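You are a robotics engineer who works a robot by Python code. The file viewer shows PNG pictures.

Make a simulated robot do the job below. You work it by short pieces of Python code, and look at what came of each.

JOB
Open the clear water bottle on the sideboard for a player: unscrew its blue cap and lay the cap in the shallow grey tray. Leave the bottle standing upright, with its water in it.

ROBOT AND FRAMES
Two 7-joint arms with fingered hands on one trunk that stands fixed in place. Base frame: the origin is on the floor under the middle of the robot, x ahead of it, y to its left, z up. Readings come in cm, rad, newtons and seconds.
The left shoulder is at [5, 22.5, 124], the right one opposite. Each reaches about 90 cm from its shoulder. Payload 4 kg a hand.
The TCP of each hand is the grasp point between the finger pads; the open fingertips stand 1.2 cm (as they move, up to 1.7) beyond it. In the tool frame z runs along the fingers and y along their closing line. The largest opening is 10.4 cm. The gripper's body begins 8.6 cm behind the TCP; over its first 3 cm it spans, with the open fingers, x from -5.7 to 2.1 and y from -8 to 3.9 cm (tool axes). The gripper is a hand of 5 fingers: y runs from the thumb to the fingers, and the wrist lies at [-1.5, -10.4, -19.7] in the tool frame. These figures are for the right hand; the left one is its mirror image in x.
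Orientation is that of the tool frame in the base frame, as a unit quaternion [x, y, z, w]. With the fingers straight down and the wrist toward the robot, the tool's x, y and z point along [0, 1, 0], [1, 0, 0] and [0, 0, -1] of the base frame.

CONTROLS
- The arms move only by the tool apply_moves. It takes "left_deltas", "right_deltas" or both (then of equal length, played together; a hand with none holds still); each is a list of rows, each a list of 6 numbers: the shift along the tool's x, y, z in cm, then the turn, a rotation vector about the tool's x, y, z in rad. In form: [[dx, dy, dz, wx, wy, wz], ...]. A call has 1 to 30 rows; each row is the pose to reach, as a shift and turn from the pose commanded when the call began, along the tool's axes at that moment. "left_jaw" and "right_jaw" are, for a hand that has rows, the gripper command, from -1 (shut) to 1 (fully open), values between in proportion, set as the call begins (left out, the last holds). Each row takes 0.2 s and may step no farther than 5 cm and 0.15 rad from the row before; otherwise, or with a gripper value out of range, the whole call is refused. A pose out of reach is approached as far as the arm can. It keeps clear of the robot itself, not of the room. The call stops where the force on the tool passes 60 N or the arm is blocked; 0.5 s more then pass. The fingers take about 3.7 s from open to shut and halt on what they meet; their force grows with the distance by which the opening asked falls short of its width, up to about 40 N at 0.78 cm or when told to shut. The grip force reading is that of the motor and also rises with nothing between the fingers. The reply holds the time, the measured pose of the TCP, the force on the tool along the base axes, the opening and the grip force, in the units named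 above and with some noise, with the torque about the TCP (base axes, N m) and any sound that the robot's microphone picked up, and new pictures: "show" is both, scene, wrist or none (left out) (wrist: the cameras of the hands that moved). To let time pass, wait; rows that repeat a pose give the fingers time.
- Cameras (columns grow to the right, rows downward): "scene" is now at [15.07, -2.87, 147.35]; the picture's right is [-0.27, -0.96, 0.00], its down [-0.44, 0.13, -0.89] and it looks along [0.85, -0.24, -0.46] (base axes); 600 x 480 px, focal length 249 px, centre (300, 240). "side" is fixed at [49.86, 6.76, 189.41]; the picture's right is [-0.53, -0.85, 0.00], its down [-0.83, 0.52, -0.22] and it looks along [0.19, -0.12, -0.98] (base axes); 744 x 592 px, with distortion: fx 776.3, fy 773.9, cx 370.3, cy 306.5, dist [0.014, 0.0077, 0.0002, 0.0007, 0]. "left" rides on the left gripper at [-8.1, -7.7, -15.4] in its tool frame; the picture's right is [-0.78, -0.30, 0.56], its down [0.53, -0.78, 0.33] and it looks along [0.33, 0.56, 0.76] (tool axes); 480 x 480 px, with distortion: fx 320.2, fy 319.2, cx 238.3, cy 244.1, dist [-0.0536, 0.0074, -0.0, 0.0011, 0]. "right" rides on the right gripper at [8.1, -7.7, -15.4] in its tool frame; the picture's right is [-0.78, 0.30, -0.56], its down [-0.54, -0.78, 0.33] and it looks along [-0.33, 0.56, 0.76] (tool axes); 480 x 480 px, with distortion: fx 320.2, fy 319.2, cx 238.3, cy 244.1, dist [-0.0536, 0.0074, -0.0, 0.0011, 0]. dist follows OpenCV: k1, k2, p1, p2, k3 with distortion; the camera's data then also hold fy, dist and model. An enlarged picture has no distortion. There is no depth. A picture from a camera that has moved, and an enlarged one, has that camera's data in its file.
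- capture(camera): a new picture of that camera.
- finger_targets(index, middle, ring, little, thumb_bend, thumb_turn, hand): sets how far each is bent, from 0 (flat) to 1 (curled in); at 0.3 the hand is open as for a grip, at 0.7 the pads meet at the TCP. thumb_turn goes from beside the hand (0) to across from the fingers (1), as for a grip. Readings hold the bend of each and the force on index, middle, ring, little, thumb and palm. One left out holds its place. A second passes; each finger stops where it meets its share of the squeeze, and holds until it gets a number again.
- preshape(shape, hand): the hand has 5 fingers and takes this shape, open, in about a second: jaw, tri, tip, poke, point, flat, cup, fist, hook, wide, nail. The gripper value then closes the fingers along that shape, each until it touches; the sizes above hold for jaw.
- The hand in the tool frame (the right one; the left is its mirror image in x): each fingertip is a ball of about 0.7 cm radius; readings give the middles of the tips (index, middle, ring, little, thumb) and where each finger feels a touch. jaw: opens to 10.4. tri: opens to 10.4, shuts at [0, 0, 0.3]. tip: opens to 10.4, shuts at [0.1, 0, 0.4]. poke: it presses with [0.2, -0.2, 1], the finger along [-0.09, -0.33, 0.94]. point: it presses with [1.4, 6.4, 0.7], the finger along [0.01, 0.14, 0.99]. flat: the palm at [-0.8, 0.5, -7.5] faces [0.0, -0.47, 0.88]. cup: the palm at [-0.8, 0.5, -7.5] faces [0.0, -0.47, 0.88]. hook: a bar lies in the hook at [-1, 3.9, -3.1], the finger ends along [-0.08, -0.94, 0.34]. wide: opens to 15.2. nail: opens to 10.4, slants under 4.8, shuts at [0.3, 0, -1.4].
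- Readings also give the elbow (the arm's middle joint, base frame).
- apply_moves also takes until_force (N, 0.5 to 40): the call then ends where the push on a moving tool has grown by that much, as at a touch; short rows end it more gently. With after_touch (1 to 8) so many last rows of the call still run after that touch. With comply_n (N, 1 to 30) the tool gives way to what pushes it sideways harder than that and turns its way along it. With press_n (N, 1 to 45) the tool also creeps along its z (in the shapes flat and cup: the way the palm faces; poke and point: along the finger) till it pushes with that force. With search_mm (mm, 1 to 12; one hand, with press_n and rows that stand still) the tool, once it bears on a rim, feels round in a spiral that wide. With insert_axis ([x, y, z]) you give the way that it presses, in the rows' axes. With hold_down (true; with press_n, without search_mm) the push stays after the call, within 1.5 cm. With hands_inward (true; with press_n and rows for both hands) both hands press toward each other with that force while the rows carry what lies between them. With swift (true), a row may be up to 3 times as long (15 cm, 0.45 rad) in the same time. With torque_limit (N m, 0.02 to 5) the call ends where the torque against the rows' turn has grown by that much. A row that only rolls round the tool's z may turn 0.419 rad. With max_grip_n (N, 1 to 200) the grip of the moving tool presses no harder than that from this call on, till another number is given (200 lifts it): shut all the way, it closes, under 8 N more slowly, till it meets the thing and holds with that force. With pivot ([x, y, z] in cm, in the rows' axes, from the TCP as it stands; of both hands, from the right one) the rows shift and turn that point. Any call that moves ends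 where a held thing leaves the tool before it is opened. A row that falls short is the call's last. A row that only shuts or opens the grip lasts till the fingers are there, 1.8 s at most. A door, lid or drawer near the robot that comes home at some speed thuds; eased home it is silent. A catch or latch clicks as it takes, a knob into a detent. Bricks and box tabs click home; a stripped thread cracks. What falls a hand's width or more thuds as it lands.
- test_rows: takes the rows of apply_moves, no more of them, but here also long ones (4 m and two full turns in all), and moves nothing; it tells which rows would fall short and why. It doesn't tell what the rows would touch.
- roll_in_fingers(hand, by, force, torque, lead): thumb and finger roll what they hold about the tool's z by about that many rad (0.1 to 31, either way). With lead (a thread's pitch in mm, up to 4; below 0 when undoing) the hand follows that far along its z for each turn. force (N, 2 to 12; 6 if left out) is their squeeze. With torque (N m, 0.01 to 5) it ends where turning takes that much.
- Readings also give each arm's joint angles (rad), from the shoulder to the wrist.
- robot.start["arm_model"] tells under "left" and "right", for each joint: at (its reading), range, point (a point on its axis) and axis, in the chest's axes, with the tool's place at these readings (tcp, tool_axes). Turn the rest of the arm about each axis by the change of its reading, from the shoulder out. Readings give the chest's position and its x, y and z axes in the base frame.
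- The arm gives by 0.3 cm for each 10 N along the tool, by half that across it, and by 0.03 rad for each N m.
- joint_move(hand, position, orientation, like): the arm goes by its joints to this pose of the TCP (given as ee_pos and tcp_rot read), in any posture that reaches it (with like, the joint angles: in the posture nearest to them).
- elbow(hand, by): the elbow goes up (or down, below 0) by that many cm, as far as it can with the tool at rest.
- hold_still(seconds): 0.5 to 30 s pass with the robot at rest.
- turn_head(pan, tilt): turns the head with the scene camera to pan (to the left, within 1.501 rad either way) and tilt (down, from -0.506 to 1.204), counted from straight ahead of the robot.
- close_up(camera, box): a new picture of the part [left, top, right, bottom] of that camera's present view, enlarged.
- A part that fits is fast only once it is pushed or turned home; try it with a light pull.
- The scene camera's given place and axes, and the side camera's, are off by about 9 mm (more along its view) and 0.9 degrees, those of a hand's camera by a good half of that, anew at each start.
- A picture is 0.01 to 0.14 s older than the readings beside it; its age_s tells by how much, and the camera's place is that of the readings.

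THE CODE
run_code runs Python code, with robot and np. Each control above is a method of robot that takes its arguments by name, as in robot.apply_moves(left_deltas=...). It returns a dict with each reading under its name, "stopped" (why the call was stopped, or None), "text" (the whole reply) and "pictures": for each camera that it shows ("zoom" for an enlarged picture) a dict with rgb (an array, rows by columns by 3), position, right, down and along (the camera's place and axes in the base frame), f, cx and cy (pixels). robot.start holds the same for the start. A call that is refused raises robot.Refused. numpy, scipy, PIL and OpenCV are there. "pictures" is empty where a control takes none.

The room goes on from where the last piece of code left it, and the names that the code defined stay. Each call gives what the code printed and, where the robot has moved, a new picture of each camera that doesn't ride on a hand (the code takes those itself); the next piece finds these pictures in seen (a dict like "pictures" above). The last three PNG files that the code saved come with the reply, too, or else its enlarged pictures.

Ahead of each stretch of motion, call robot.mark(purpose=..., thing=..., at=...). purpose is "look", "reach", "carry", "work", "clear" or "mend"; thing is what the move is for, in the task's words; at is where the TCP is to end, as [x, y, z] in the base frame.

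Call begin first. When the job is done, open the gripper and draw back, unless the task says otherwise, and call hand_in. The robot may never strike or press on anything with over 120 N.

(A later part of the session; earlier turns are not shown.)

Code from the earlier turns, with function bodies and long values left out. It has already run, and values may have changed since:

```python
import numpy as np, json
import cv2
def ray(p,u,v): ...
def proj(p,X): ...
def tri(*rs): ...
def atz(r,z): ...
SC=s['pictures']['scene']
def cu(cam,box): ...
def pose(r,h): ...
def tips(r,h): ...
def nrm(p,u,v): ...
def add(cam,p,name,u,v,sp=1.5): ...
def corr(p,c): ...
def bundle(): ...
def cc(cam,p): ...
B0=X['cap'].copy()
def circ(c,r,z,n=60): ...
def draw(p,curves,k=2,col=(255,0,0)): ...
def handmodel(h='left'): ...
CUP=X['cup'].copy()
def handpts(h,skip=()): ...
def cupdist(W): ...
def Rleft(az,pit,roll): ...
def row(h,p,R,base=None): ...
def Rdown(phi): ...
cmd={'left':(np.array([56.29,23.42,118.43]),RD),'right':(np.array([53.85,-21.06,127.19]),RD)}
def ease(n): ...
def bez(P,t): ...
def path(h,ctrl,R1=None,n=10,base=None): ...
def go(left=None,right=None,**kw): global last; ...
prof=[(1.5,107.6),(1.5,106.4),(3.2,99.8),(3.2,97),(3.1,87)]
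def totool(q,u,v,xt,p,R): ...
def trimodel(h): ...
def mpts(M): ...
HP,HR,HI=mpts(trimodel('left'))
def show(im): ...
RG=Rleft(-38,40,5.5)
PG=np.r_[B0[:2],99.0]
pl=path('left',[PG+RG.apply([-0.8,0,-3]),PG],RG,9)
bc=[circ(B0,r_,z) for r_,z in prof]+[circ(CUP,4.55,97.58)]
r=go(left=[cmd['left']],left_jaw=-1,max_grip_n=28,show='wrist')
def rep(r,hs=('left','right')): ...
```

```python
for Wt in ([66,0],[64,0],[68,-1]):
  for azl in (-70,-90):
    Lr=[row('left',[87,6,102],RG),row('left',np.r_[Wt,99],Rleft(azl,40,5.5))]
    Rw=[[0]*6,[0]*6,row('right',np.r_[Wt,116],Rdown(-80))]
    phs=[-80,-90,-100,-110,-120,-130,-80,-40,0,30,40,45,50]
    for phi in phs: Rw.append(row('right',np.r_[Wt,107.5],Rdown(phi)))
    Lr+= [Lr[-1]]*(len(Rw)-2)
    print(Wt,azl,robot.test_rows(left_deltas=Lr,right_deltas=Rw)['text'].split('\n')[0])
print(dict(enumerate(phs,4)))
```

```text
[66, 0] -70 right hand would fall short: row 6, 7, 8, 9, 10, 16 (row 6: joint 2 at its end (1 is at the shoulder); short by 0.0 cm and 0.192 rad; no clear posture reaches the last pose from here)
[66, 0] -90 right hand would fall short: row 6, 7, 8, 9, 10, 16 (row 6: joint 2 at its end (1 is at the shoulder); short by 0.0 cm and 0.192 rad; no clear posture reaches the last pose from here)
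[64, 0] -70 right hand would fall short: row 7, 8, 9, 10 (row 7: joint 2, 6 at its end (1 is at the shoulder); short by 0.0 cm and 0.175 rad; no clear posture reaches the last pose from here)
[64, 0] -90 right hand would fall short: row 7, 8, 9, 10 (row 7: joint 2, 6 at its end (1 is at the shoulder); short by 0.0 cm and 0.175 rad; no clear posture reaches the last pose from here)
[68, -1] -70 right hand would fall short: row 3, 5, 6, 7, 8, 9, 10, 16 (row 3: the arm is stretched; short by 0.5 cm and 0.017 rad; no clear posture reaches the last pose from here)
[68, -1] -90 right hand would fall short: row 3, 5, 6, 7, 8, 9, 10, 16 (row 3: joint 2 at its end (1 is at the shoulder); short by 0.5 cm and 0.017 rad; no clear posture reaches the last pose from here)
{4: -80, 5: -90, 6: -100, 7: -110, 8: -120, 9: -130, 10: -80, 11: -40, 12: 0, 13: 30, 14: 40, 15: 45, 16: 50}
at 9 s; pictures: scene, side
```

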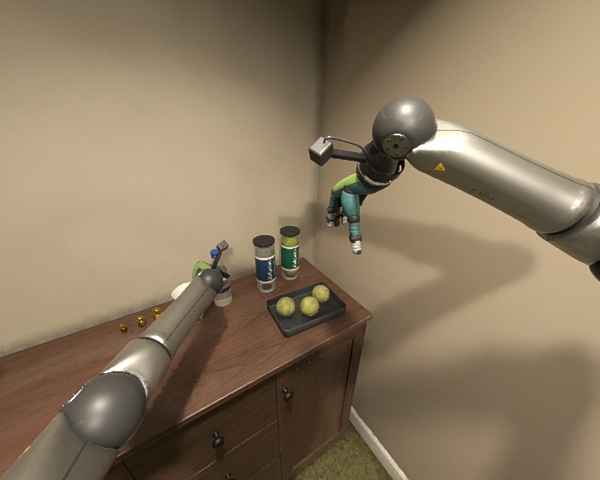

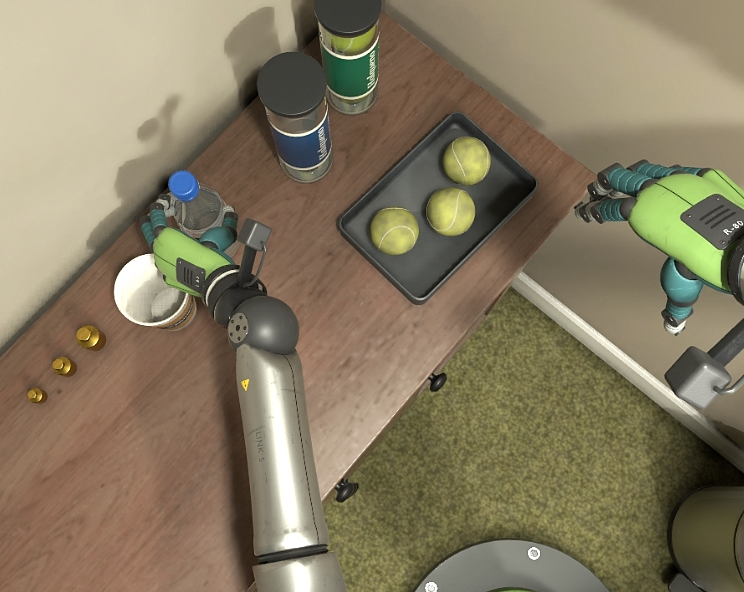

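```python
W=np.array([65.,0.]);RW=Rleft(-70,40,5.5)
pl=path('left',[PG+[-1,-1,5.5],np.r_[W+[3,0.5],103.5],np.r_[W,99.9]],RW,16)
print([round(float((cupdist(p+R.apply(HP))-HR).min()),1) for p,R in pl])
t=robot.test_rows(left_deltas=[row('left',p,R) for p,R in pl])['text'];print(t)
if t.startswith('every'):
    robot.mark(purpose='carry',thing='clear water bottle',at=[65,0,99])
    r=go(left=pl,show='wrist');rep(r,['left'])
    dz=r['left_ee_pos'][2]-98.85
    bc=[circ(W,r_,z+dz) for r_,z in prof]
    show(np.hstack([draw(cc('left',r['pictures']['left']),bc),draw(cc('right',robot.capture(camera='right')['pictures']['right']),bc)]))
    u,v=proj(cc('scene',SC),np.r_[W,98])[0]
    show(draw(cc('scene',cu('scene',[u-60,v-55,u+60,v+55])),bc))
```

```text
[0.6, 1.2, 2.1, 3.0, 3.8, 4.8, 5.6, 6.2, 7.1, 8.2, 9.5, 10.9, 12.0, 12.7, 13.0, 13.1]
every row is in reach
left fingertips at the last pose, as now bent (base frame): [[68.4, 0.3, 100.6], [68.3, 1.5, 99.3], [62.0, 5.4, 101.8], [61.6, 6.7, 101.4], [62.0, -1.3, 99.4]]
t 12.2 stopped None
left pos [65.07  0.03 99.87] err [ 0.07  0.03 -0.03] rot err deg [-0.13 -0.2   0.15]
   left_contact_force [-0.2, 0.1, -3.9]
   left_torque [0.01, -0.01, 0.0]
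   left_gripper_width 4.6
   left_grasp_force 28.1
   left_bend [0.5, 0.49, 1.0, 1.0, 0.55, 1.0]
   left_finger forces [12.8, 13.2, 0.1, 0.0, 26.2, 0.0]
   left_fingertips [[-0.91, 3.32, 0.4], [0.9, 3.4, 0.4], [2.52, -0.36, -6.57], [3.64, -0.49, -7.09], [-0.06, -3.43, 0.29]]
   left_touch [[-0.68, 2.78, 0.41], [0.79, 2.96, 0.41], None, None, [0.01, -2.91, 0.3]]
   left_joint angles [0.855, 0.487, -1.019, 1.731, 0.283, -0.901, 1.792]
   left_elbow [29.59, 37.32, 103.77]
["left joints allow a turn about the tool's z of: [6.109, -2.269]"]
at 12 s; pictures: scene, side, v007.png, v008.png
```

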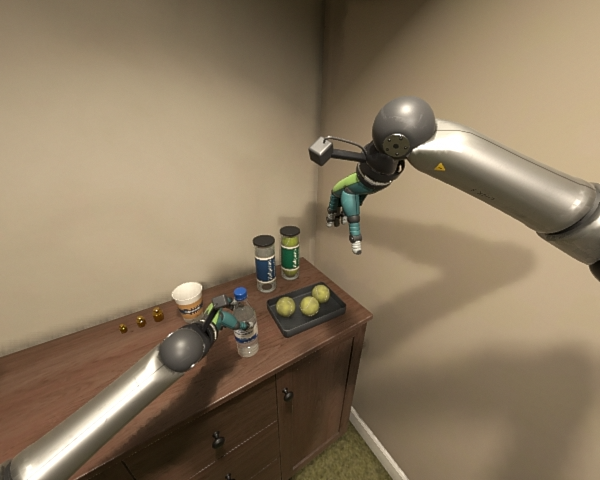

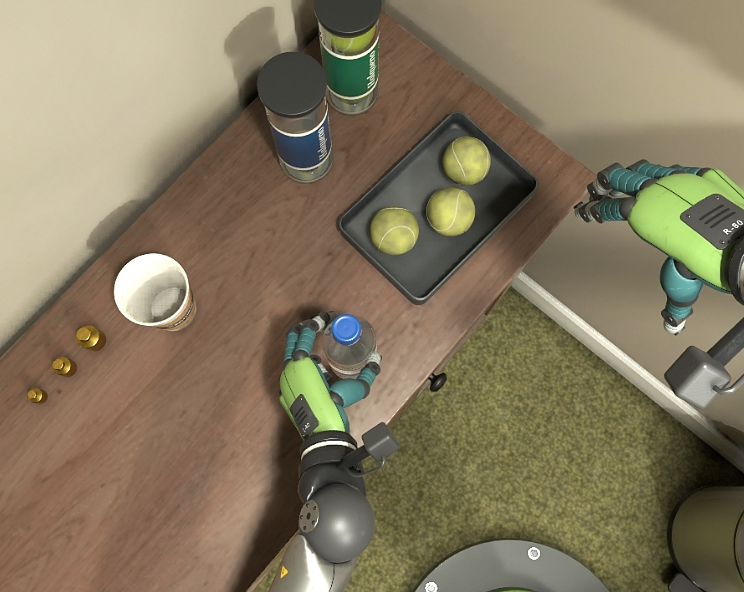

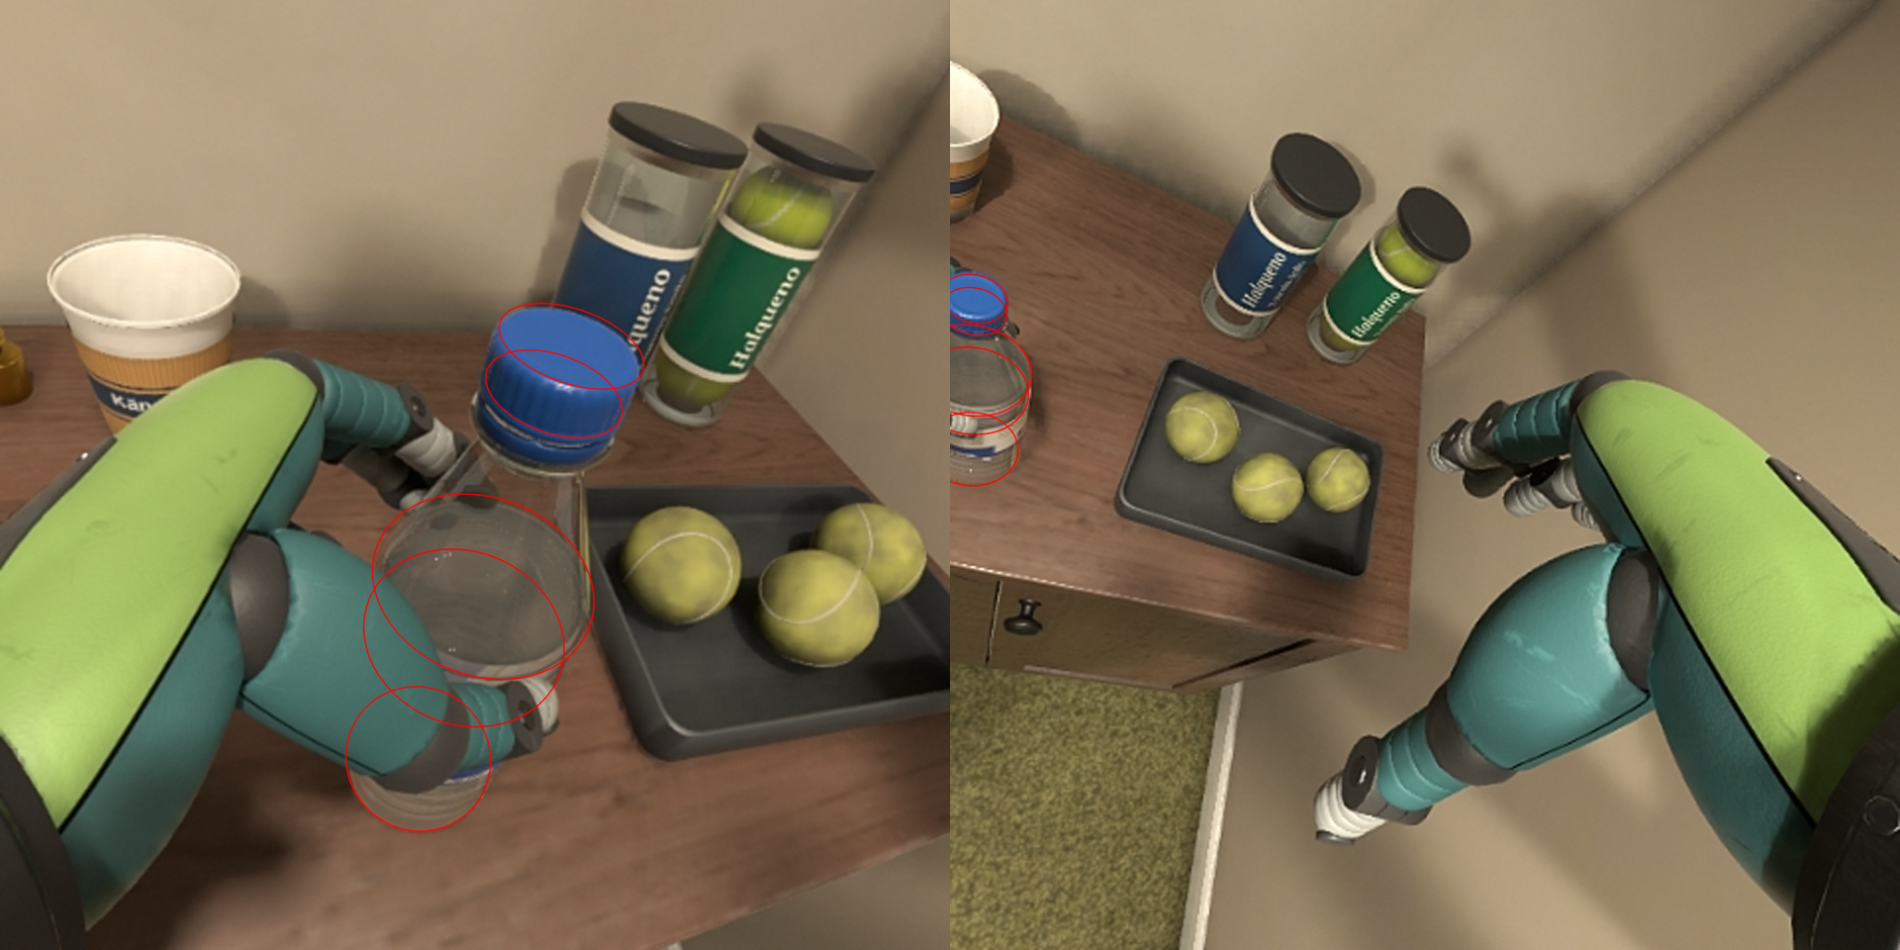

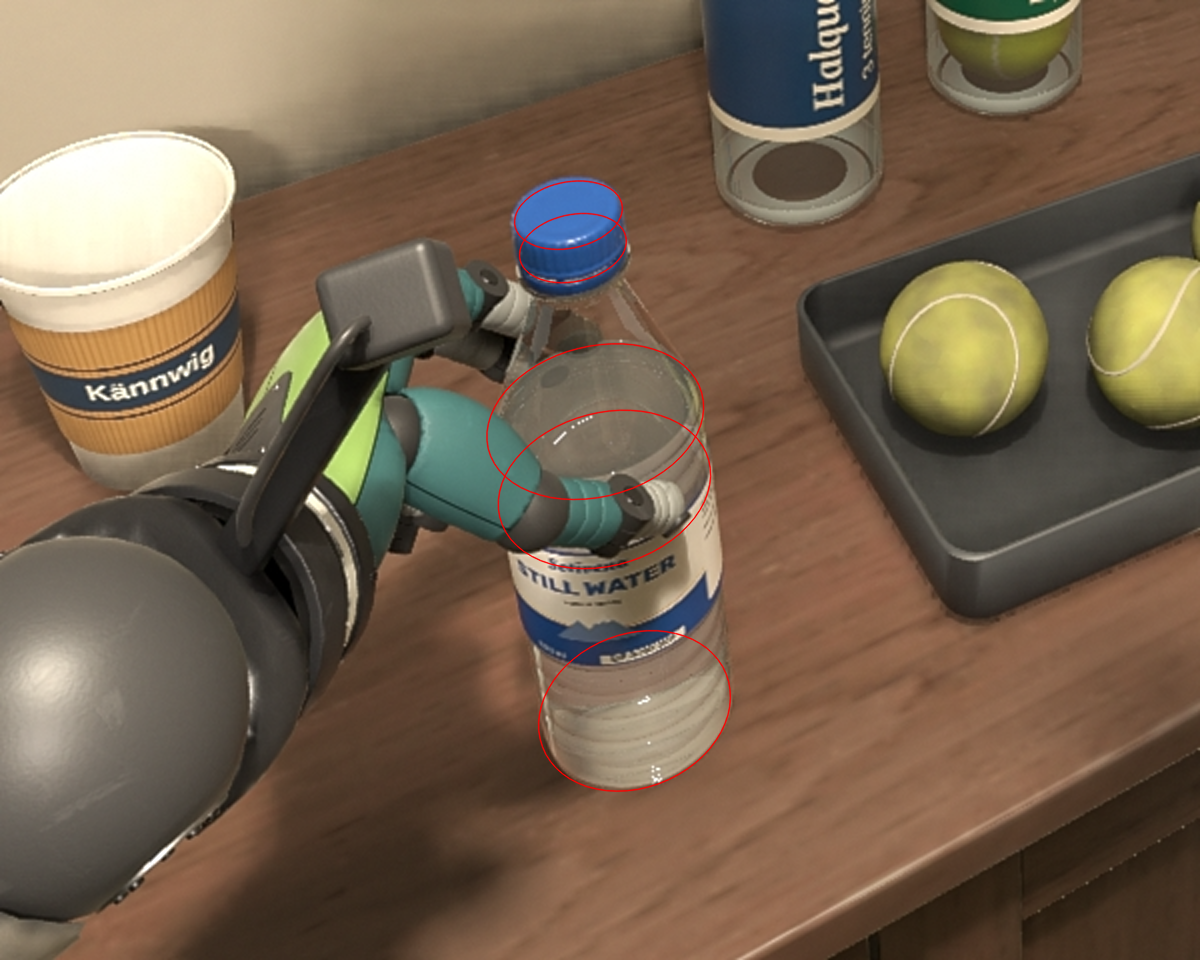

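```python
pl=[(np.r_[W,z],RW) for z in (99.6,99.3,99.1,98.95,98.85,98.75,98.65)]
r=go(left=pl,until_force=6);rep(r,['left'])
HPr,HRr,HIr=mpts(trimodel('right'))
def clr(pr,Rr_,Lp=None):
    pl_,Rl_=Lp or cmd['left']
    D=np.linalg.norm((pl_+Rl_.apply(HP))[:,None]-(pr+Rr_.apply(HPr))[None],axis=2)-HR[:,None]-HRr[None]
    i,j=np.unravel_index(D.argmin(),D.shape);return (round(float(D.min()),1),int(HI[i]),int(HIr[j]))
pr=path('right',[np.r_[W+[-1,-2],122],np.r_[W,111.5]],Rdown(-82),15)
print([clr(p,R) for p,R in pr])
print([(ph,clr(np.r_[W,107.4],Rdown(ph))) for ph in range(-82,45,12)])
print(robot.test_rows(right_deltas=[row('right',p,R) for p,R in pr]+[row('right',np.r_[W,107.4],Rdown(ph)) for ph in (-82,-60,-40,-20,0,20,42)])['text'])
```

```text
t 14.5 stopped stopped in row 7 (left hand): the force on the tool changed by as much as was asked; the commanded pose now lies on the row's line, as far along as the tool got
left pos [65.05 -0.03 99.01] err [0. 0. 0.] rot err deg [0. 0. 0.]
   left_contact_force [1.0, -0.8, -0.5]
   left_torque [0.0, -0.04, 0.03]
   left_gripper_width 4.6
   left_grasp_force 28.2
   left_bend [0.5, 0.5, 1.0, 1.0, 0.55, 0.99]
   left_finger forces [13.3, 12.9, 0.0, 0.0, 26.3, 0.0]
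   left_fingertips [[-0.91, 3.32, 0.4], [0.9, 3.4, 0.4], [2.52, -0.36, -6.57], [3.64, -0.49, -7.09], [-0.2, -3.42, 0.27]]
   left_touch [[-0.75, 2.88, 0.42], [0.8, 3.01, 0.4], None, None, [-0.09, -2.89, 0.36]]
   left_joint angles [0.836, 0.483, -1.018, 1.719, 0.264, -0.878, 1.792]
   left_elbow [29.35, 37.09, 103.42]
["left joints allow a turn about the tool's z of: [6.109, -2.269]", "stopped in row 7 (left hand): the force on the tool changed by as much as was asked; the commanded pose now lies on the row's line, as far along as the tool got"]
[(24.0, 10, 0), (22.9, 10, 5), (21.0, 10, 5), (18.4, 10, 5), (15.2, 10, 5), (12.0, 10, 5), (9.1, 10, 5), (6.7, 10, 5), (5.0, 10, 5), (4.3, 10, 5), (5.0, 10, 5), (6.1, 7, 5), (4.7, 7, 5), (3.9, 7, 5), (3.6, 7, 5)]
[(-82, (-0.4, 7, 5)), (-70, (-0.6, 7, 5)), (-58, (-0.5, 7, 5)), (-46, (-0.1, 7, 5)), (-34, (0.8, 7, 5)), (-22, (1.8, 7, 5)), (-10, (2.9, 4, 5)), (2, (3.5, 4, 5)), (14, (3.5, 0, 0)), (26, (3.0, 0, 0)), (38, (2.4, 0, 0))]
every row is in reach
right fingertips at the last pose, as now bent (base frame): [[69.0, 4.3, 107.1], [70.2, 3.1, 107.0], [71.3, 1.9, 107.4], [72.2, 0.6, 109.3], [60.7, -3.9, 107.2]]
at 14 s; pictures: scene, side
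```

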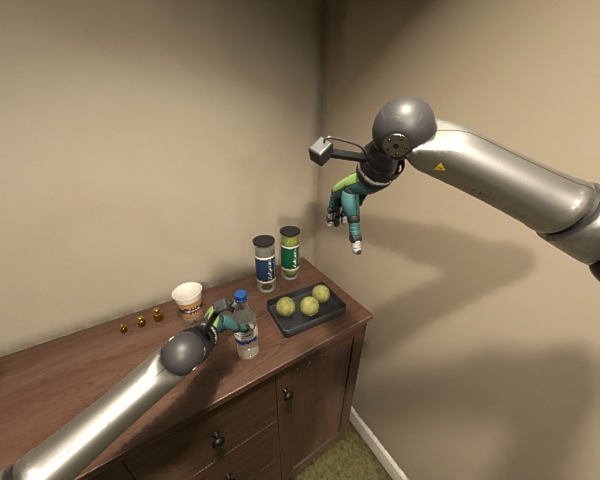

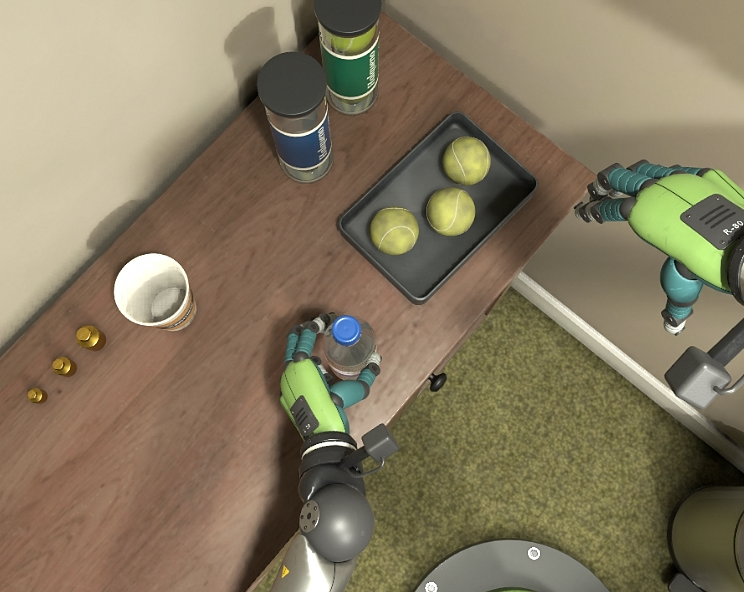

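```python
cmd['left']=(np.r_[W,99.0],RW)
CZ0={'side':cu('side',[316,300,376,360]),'scene':cu('scene',[220,280,265,320]),'right':cu('right',[0,120,80,200]),'left':cu('left',[220,135,340,255])}
robot.mark(purpose='reach',thing='blue cap',at=[65,0,107.4])
robot.preshape(shape='tri',hand='right')
r=go(right=pr,right_jaw=-0.12,show='wrist');rep(r)
def tipc(r,h,q):
    return [(proj(q,t)[0],0.7*q['f']/((t-q['position'])@q['along'])) for t in tips(r,h)[[0,1,4]]]
def view(cam,p,curves,r=None,k=2):
    q=cc(cam,p);im=draw(q,curves,k)
    if r is not None:
        for uv,rr in tipc(r,'right',q): cv2.circle(im,tuple(int(x) for x in np.round(uv*k)),int(rr*k),(255,255,0),1,cv2.LINE_AA)
    return im
bc=[circ(W,r_,z) for r_,z in prof[:2]]
RP=r['pictures']['right'];LP=robot.capture(camera='left')['pictures']['left']
show(np.hstack([view('left',LP,bc,r),view('right',RP,bc,r)]))
show(np.hstack([cv2.resize(view(c,CZ0[c],bc),(600,480 if c in('side','scene') else 600),interpolation=cv2.INTER_AREA)[:480] for c in ('side','scene','right')]))
```

```text
t 18.8 stopped None
left pos [64.92 -0.06 98.91] err [-0.08 -0.06 -0.09] rot err deg [-0.03  0.12  0.04]
   left_contact_force [0.0, -0.8, 0.9]
   left_torque [0.0, -0.02, -0.02]
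   left_gripper_width 4.59
   left_grasp_force 28.1
   left_bend [0.5, 0.49, 1.0, 1.0, 0.55, 1.0]
   left_finger forces [12.8, 13.8, 0.0, 0.0, 27.2, 0.0]
   left_fingertips [[-0.91, 3.32, 0.4], [0.9, 3.4, 0.4], [2.52, -0.36, -6.57], [3.64, -0.49, -7.09], [0.02, -3.42, 0.19]]
   left_touch [[-0.7, 2.83, 0.39], [0.83, 3.01, 0.41], None, None, [0.03, -2.9, 0.31]]
   left_joint angles [0.841, 0.485, -1.018, 1.721, 0.278, -0.887, 1.789]
   left_elbow [29.06, 37.25, 103.64]
right pos [ 64.93   0.05 111.56] err [-0.07  0.05  0.06] rot err deg [-0.01  0.11 -0.09]
   right_contact_force [-0.9, -1.1, -0.3]
   right_torque [0.02, 0.0, -0.02]
   right_gripper_width 4.59
   right_grasp_force 0.0
   right_bend [0.52, 0.52, 0.95, 0.96, 0.52, 1.0]
   right_finger forces [0.1, 0.0, 0.1, 0.0, 0.1, 0.0]
   right_fingertips [[0.9, 2.97, 0.33], [-0.92, 2.94, 0.36], [-2.43, -0.75, -5.45], [-3.54, -0.8, -6.24], [0.02, -3.09, 0.31]]
   right_joint angles [1.763, -0.236, -1.778, 0.59, -1.792, 1.972, -1.016]
   right_elbow [37.89, -12.35, 130.34]
["right joints allow a turn about the tool's z of: [0.175, -2.094]"]
at 19 s; pictures: scene, side, v009.png, v010.png
```

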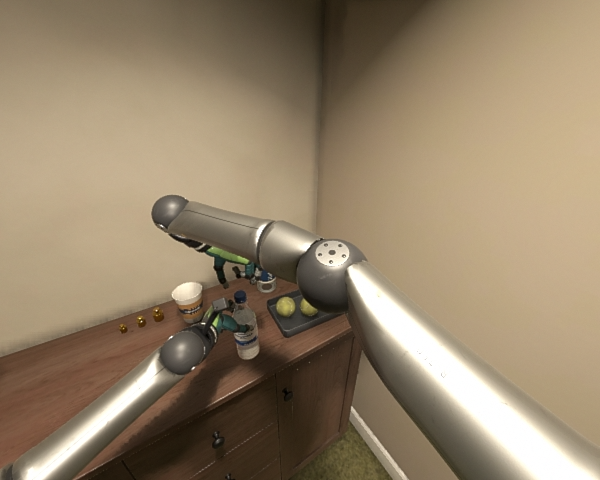

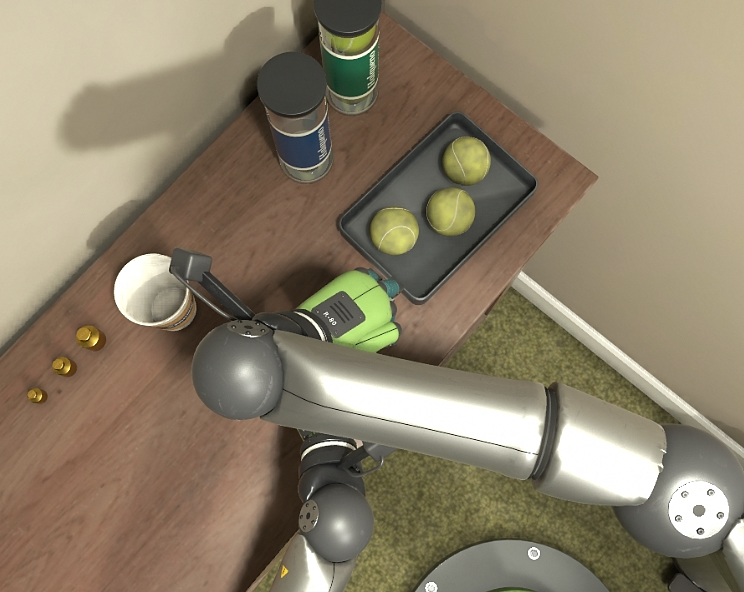

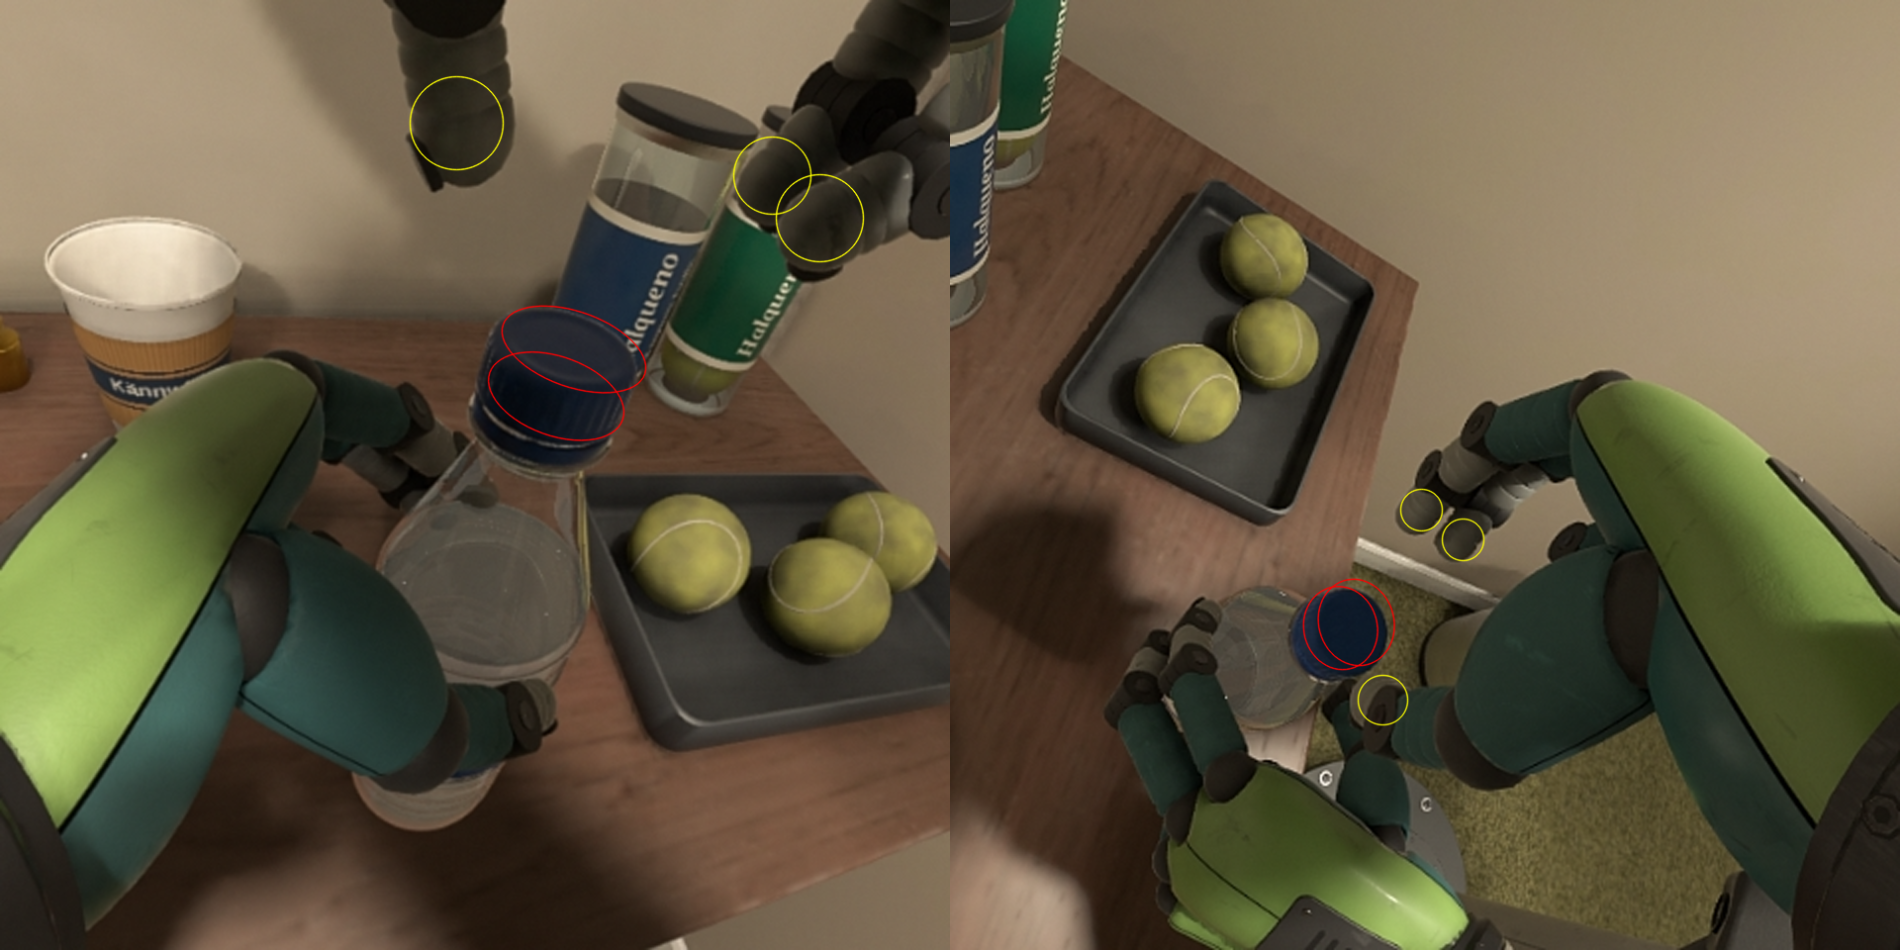

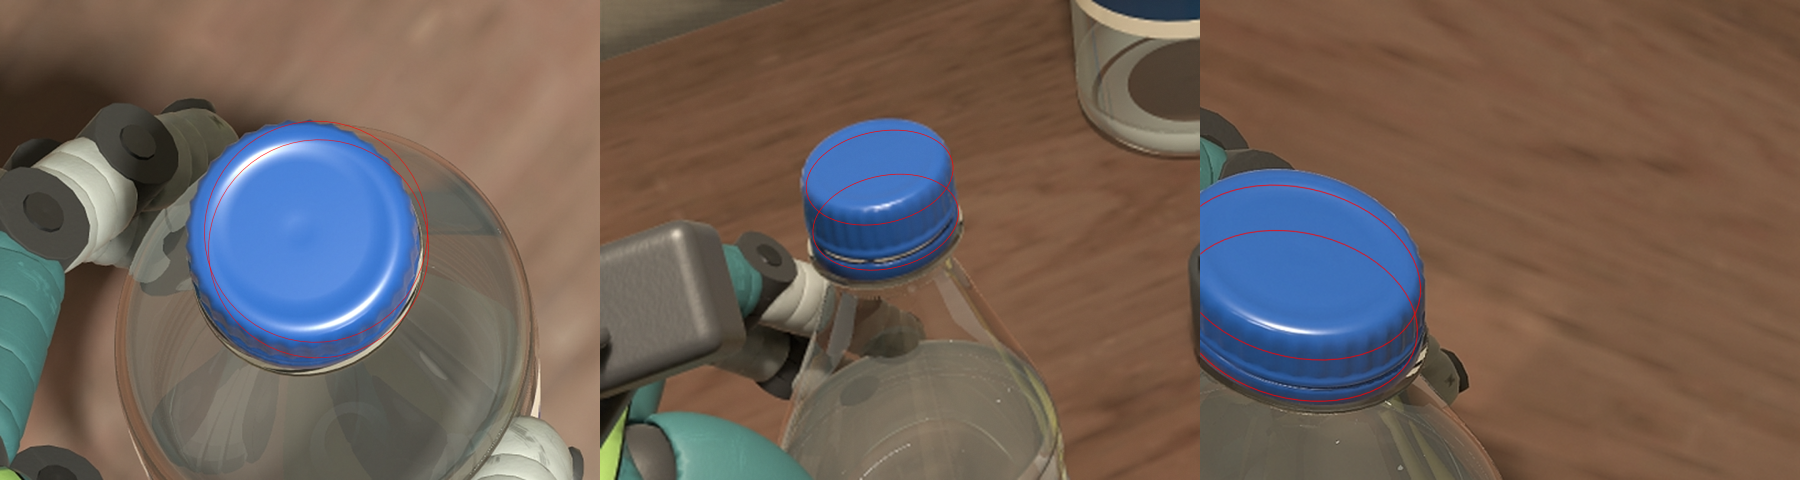

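```python
E1=cu('right',[140,230,280,380]);E2=cu('scene',[205,250,275,320]);E3=cu('left',[185,20,445,280])
for zz in (107.4,107.6,107.8):
    print(zz,atz(ray(cc('right',RP),(1349-950)/950*480,632/950*480),zz))
Wc=W+[0.0,0.3]
bc=[circ(Wc,r_,z) for r_,z in prof[:2]]
show(np.hstack([view('right',E1,bc,r),view('left',E3,bc,r)]))
show(view('scene',E2,bc,r))
```

```text
107.4 [ 65.     0.42 107.4 ]
107.6 [ 65.07   0.51 107.6 ]
107.8 [ 65.14   0.59 107.8 ]
at 19 s; pictures: v011.png, v012.png
```

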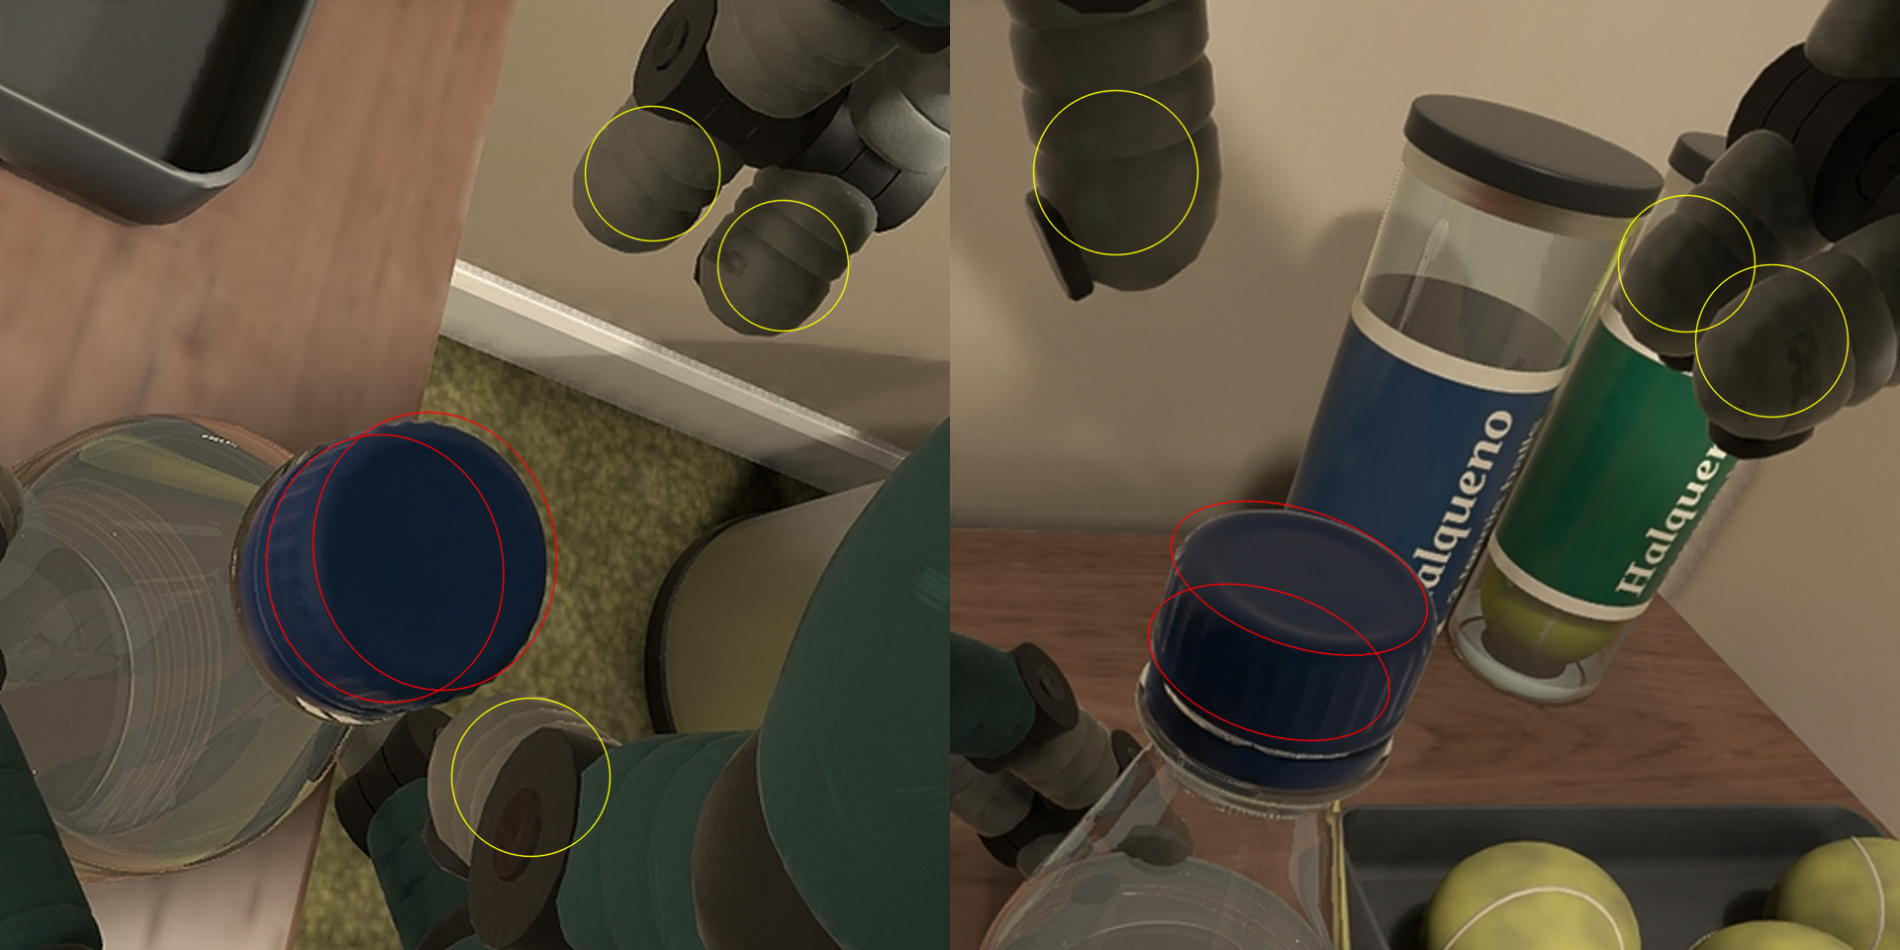

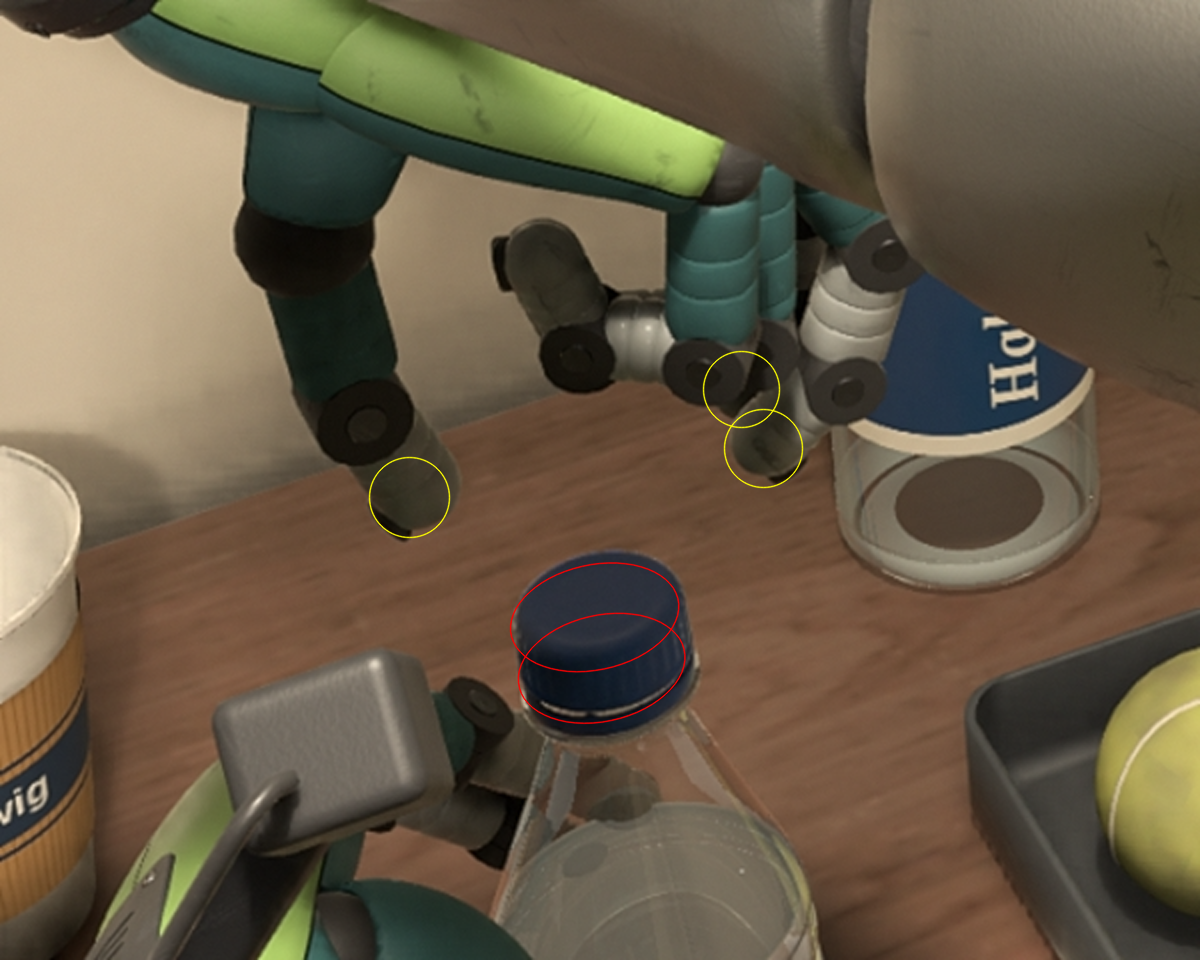

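```python
Wc=np.array([65.03,0.3]);ZC=107.42
r=go(right=path('right',[np.r_[Wc,109.5],np.r_[Wc,ZC]],None,5),show='wrist');rep(r,['right'])
def look(r,dz=0):
    bc=[circ(Wc,r_,z+dz) for r_,z in prof[:2]]
    E1=cu('right',[160,220,300,380]);E2=cu('scene',[212,268,268,322]);E3=cu('left',[170,80,390,300])
    g=lambda im:(255*(im/255.)**0.7).astype(np.uint8)
    show(g(np.hstack([view('right',E1,bc,r),view('left',E3,[],None)])))
    show(g(view('scene',E2,[],None)))
    return E1,E2,E3
E0=look(r)
```

```text
t 20.1 stopped None
right pos [ 65.03   0.3  107.45] err [0.   0.   0.03] rot err deg [-0.01  0.11 -0.09]
   right_contact_force [1.1, 0.1, -0.2]
   right_torque [-0.01, 0.02, 0.01]
   right_gripper_width 4.59
   right_grasp_force 0.2
   right_bend [0.52, 0.52, 0.95, 0.96, 0.52, 1.0]
   right_finger forces [0.0, 0.1, 0.1, 0.0, 0.0, 0.1]
   right_fingertips [[0.9, 2.97, 0.33], [-0.92, 2.94, 0.36], [-2.43, -0.75, -5.45], [-3.54, -0.8, -6.24], [0.02, -3.09, 0.31]]
   right_joint angles [1.702, -0.232, -1.798, 0.613, -1.806, 1.929, -0.969]
   right_elbow [38.39, -12.43, 128.06]
["right joints allow a turn about the tool's z of: [0.175, -2.269]"]
at 20 s; pictures: scene, side, v013.png, v014.png
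```

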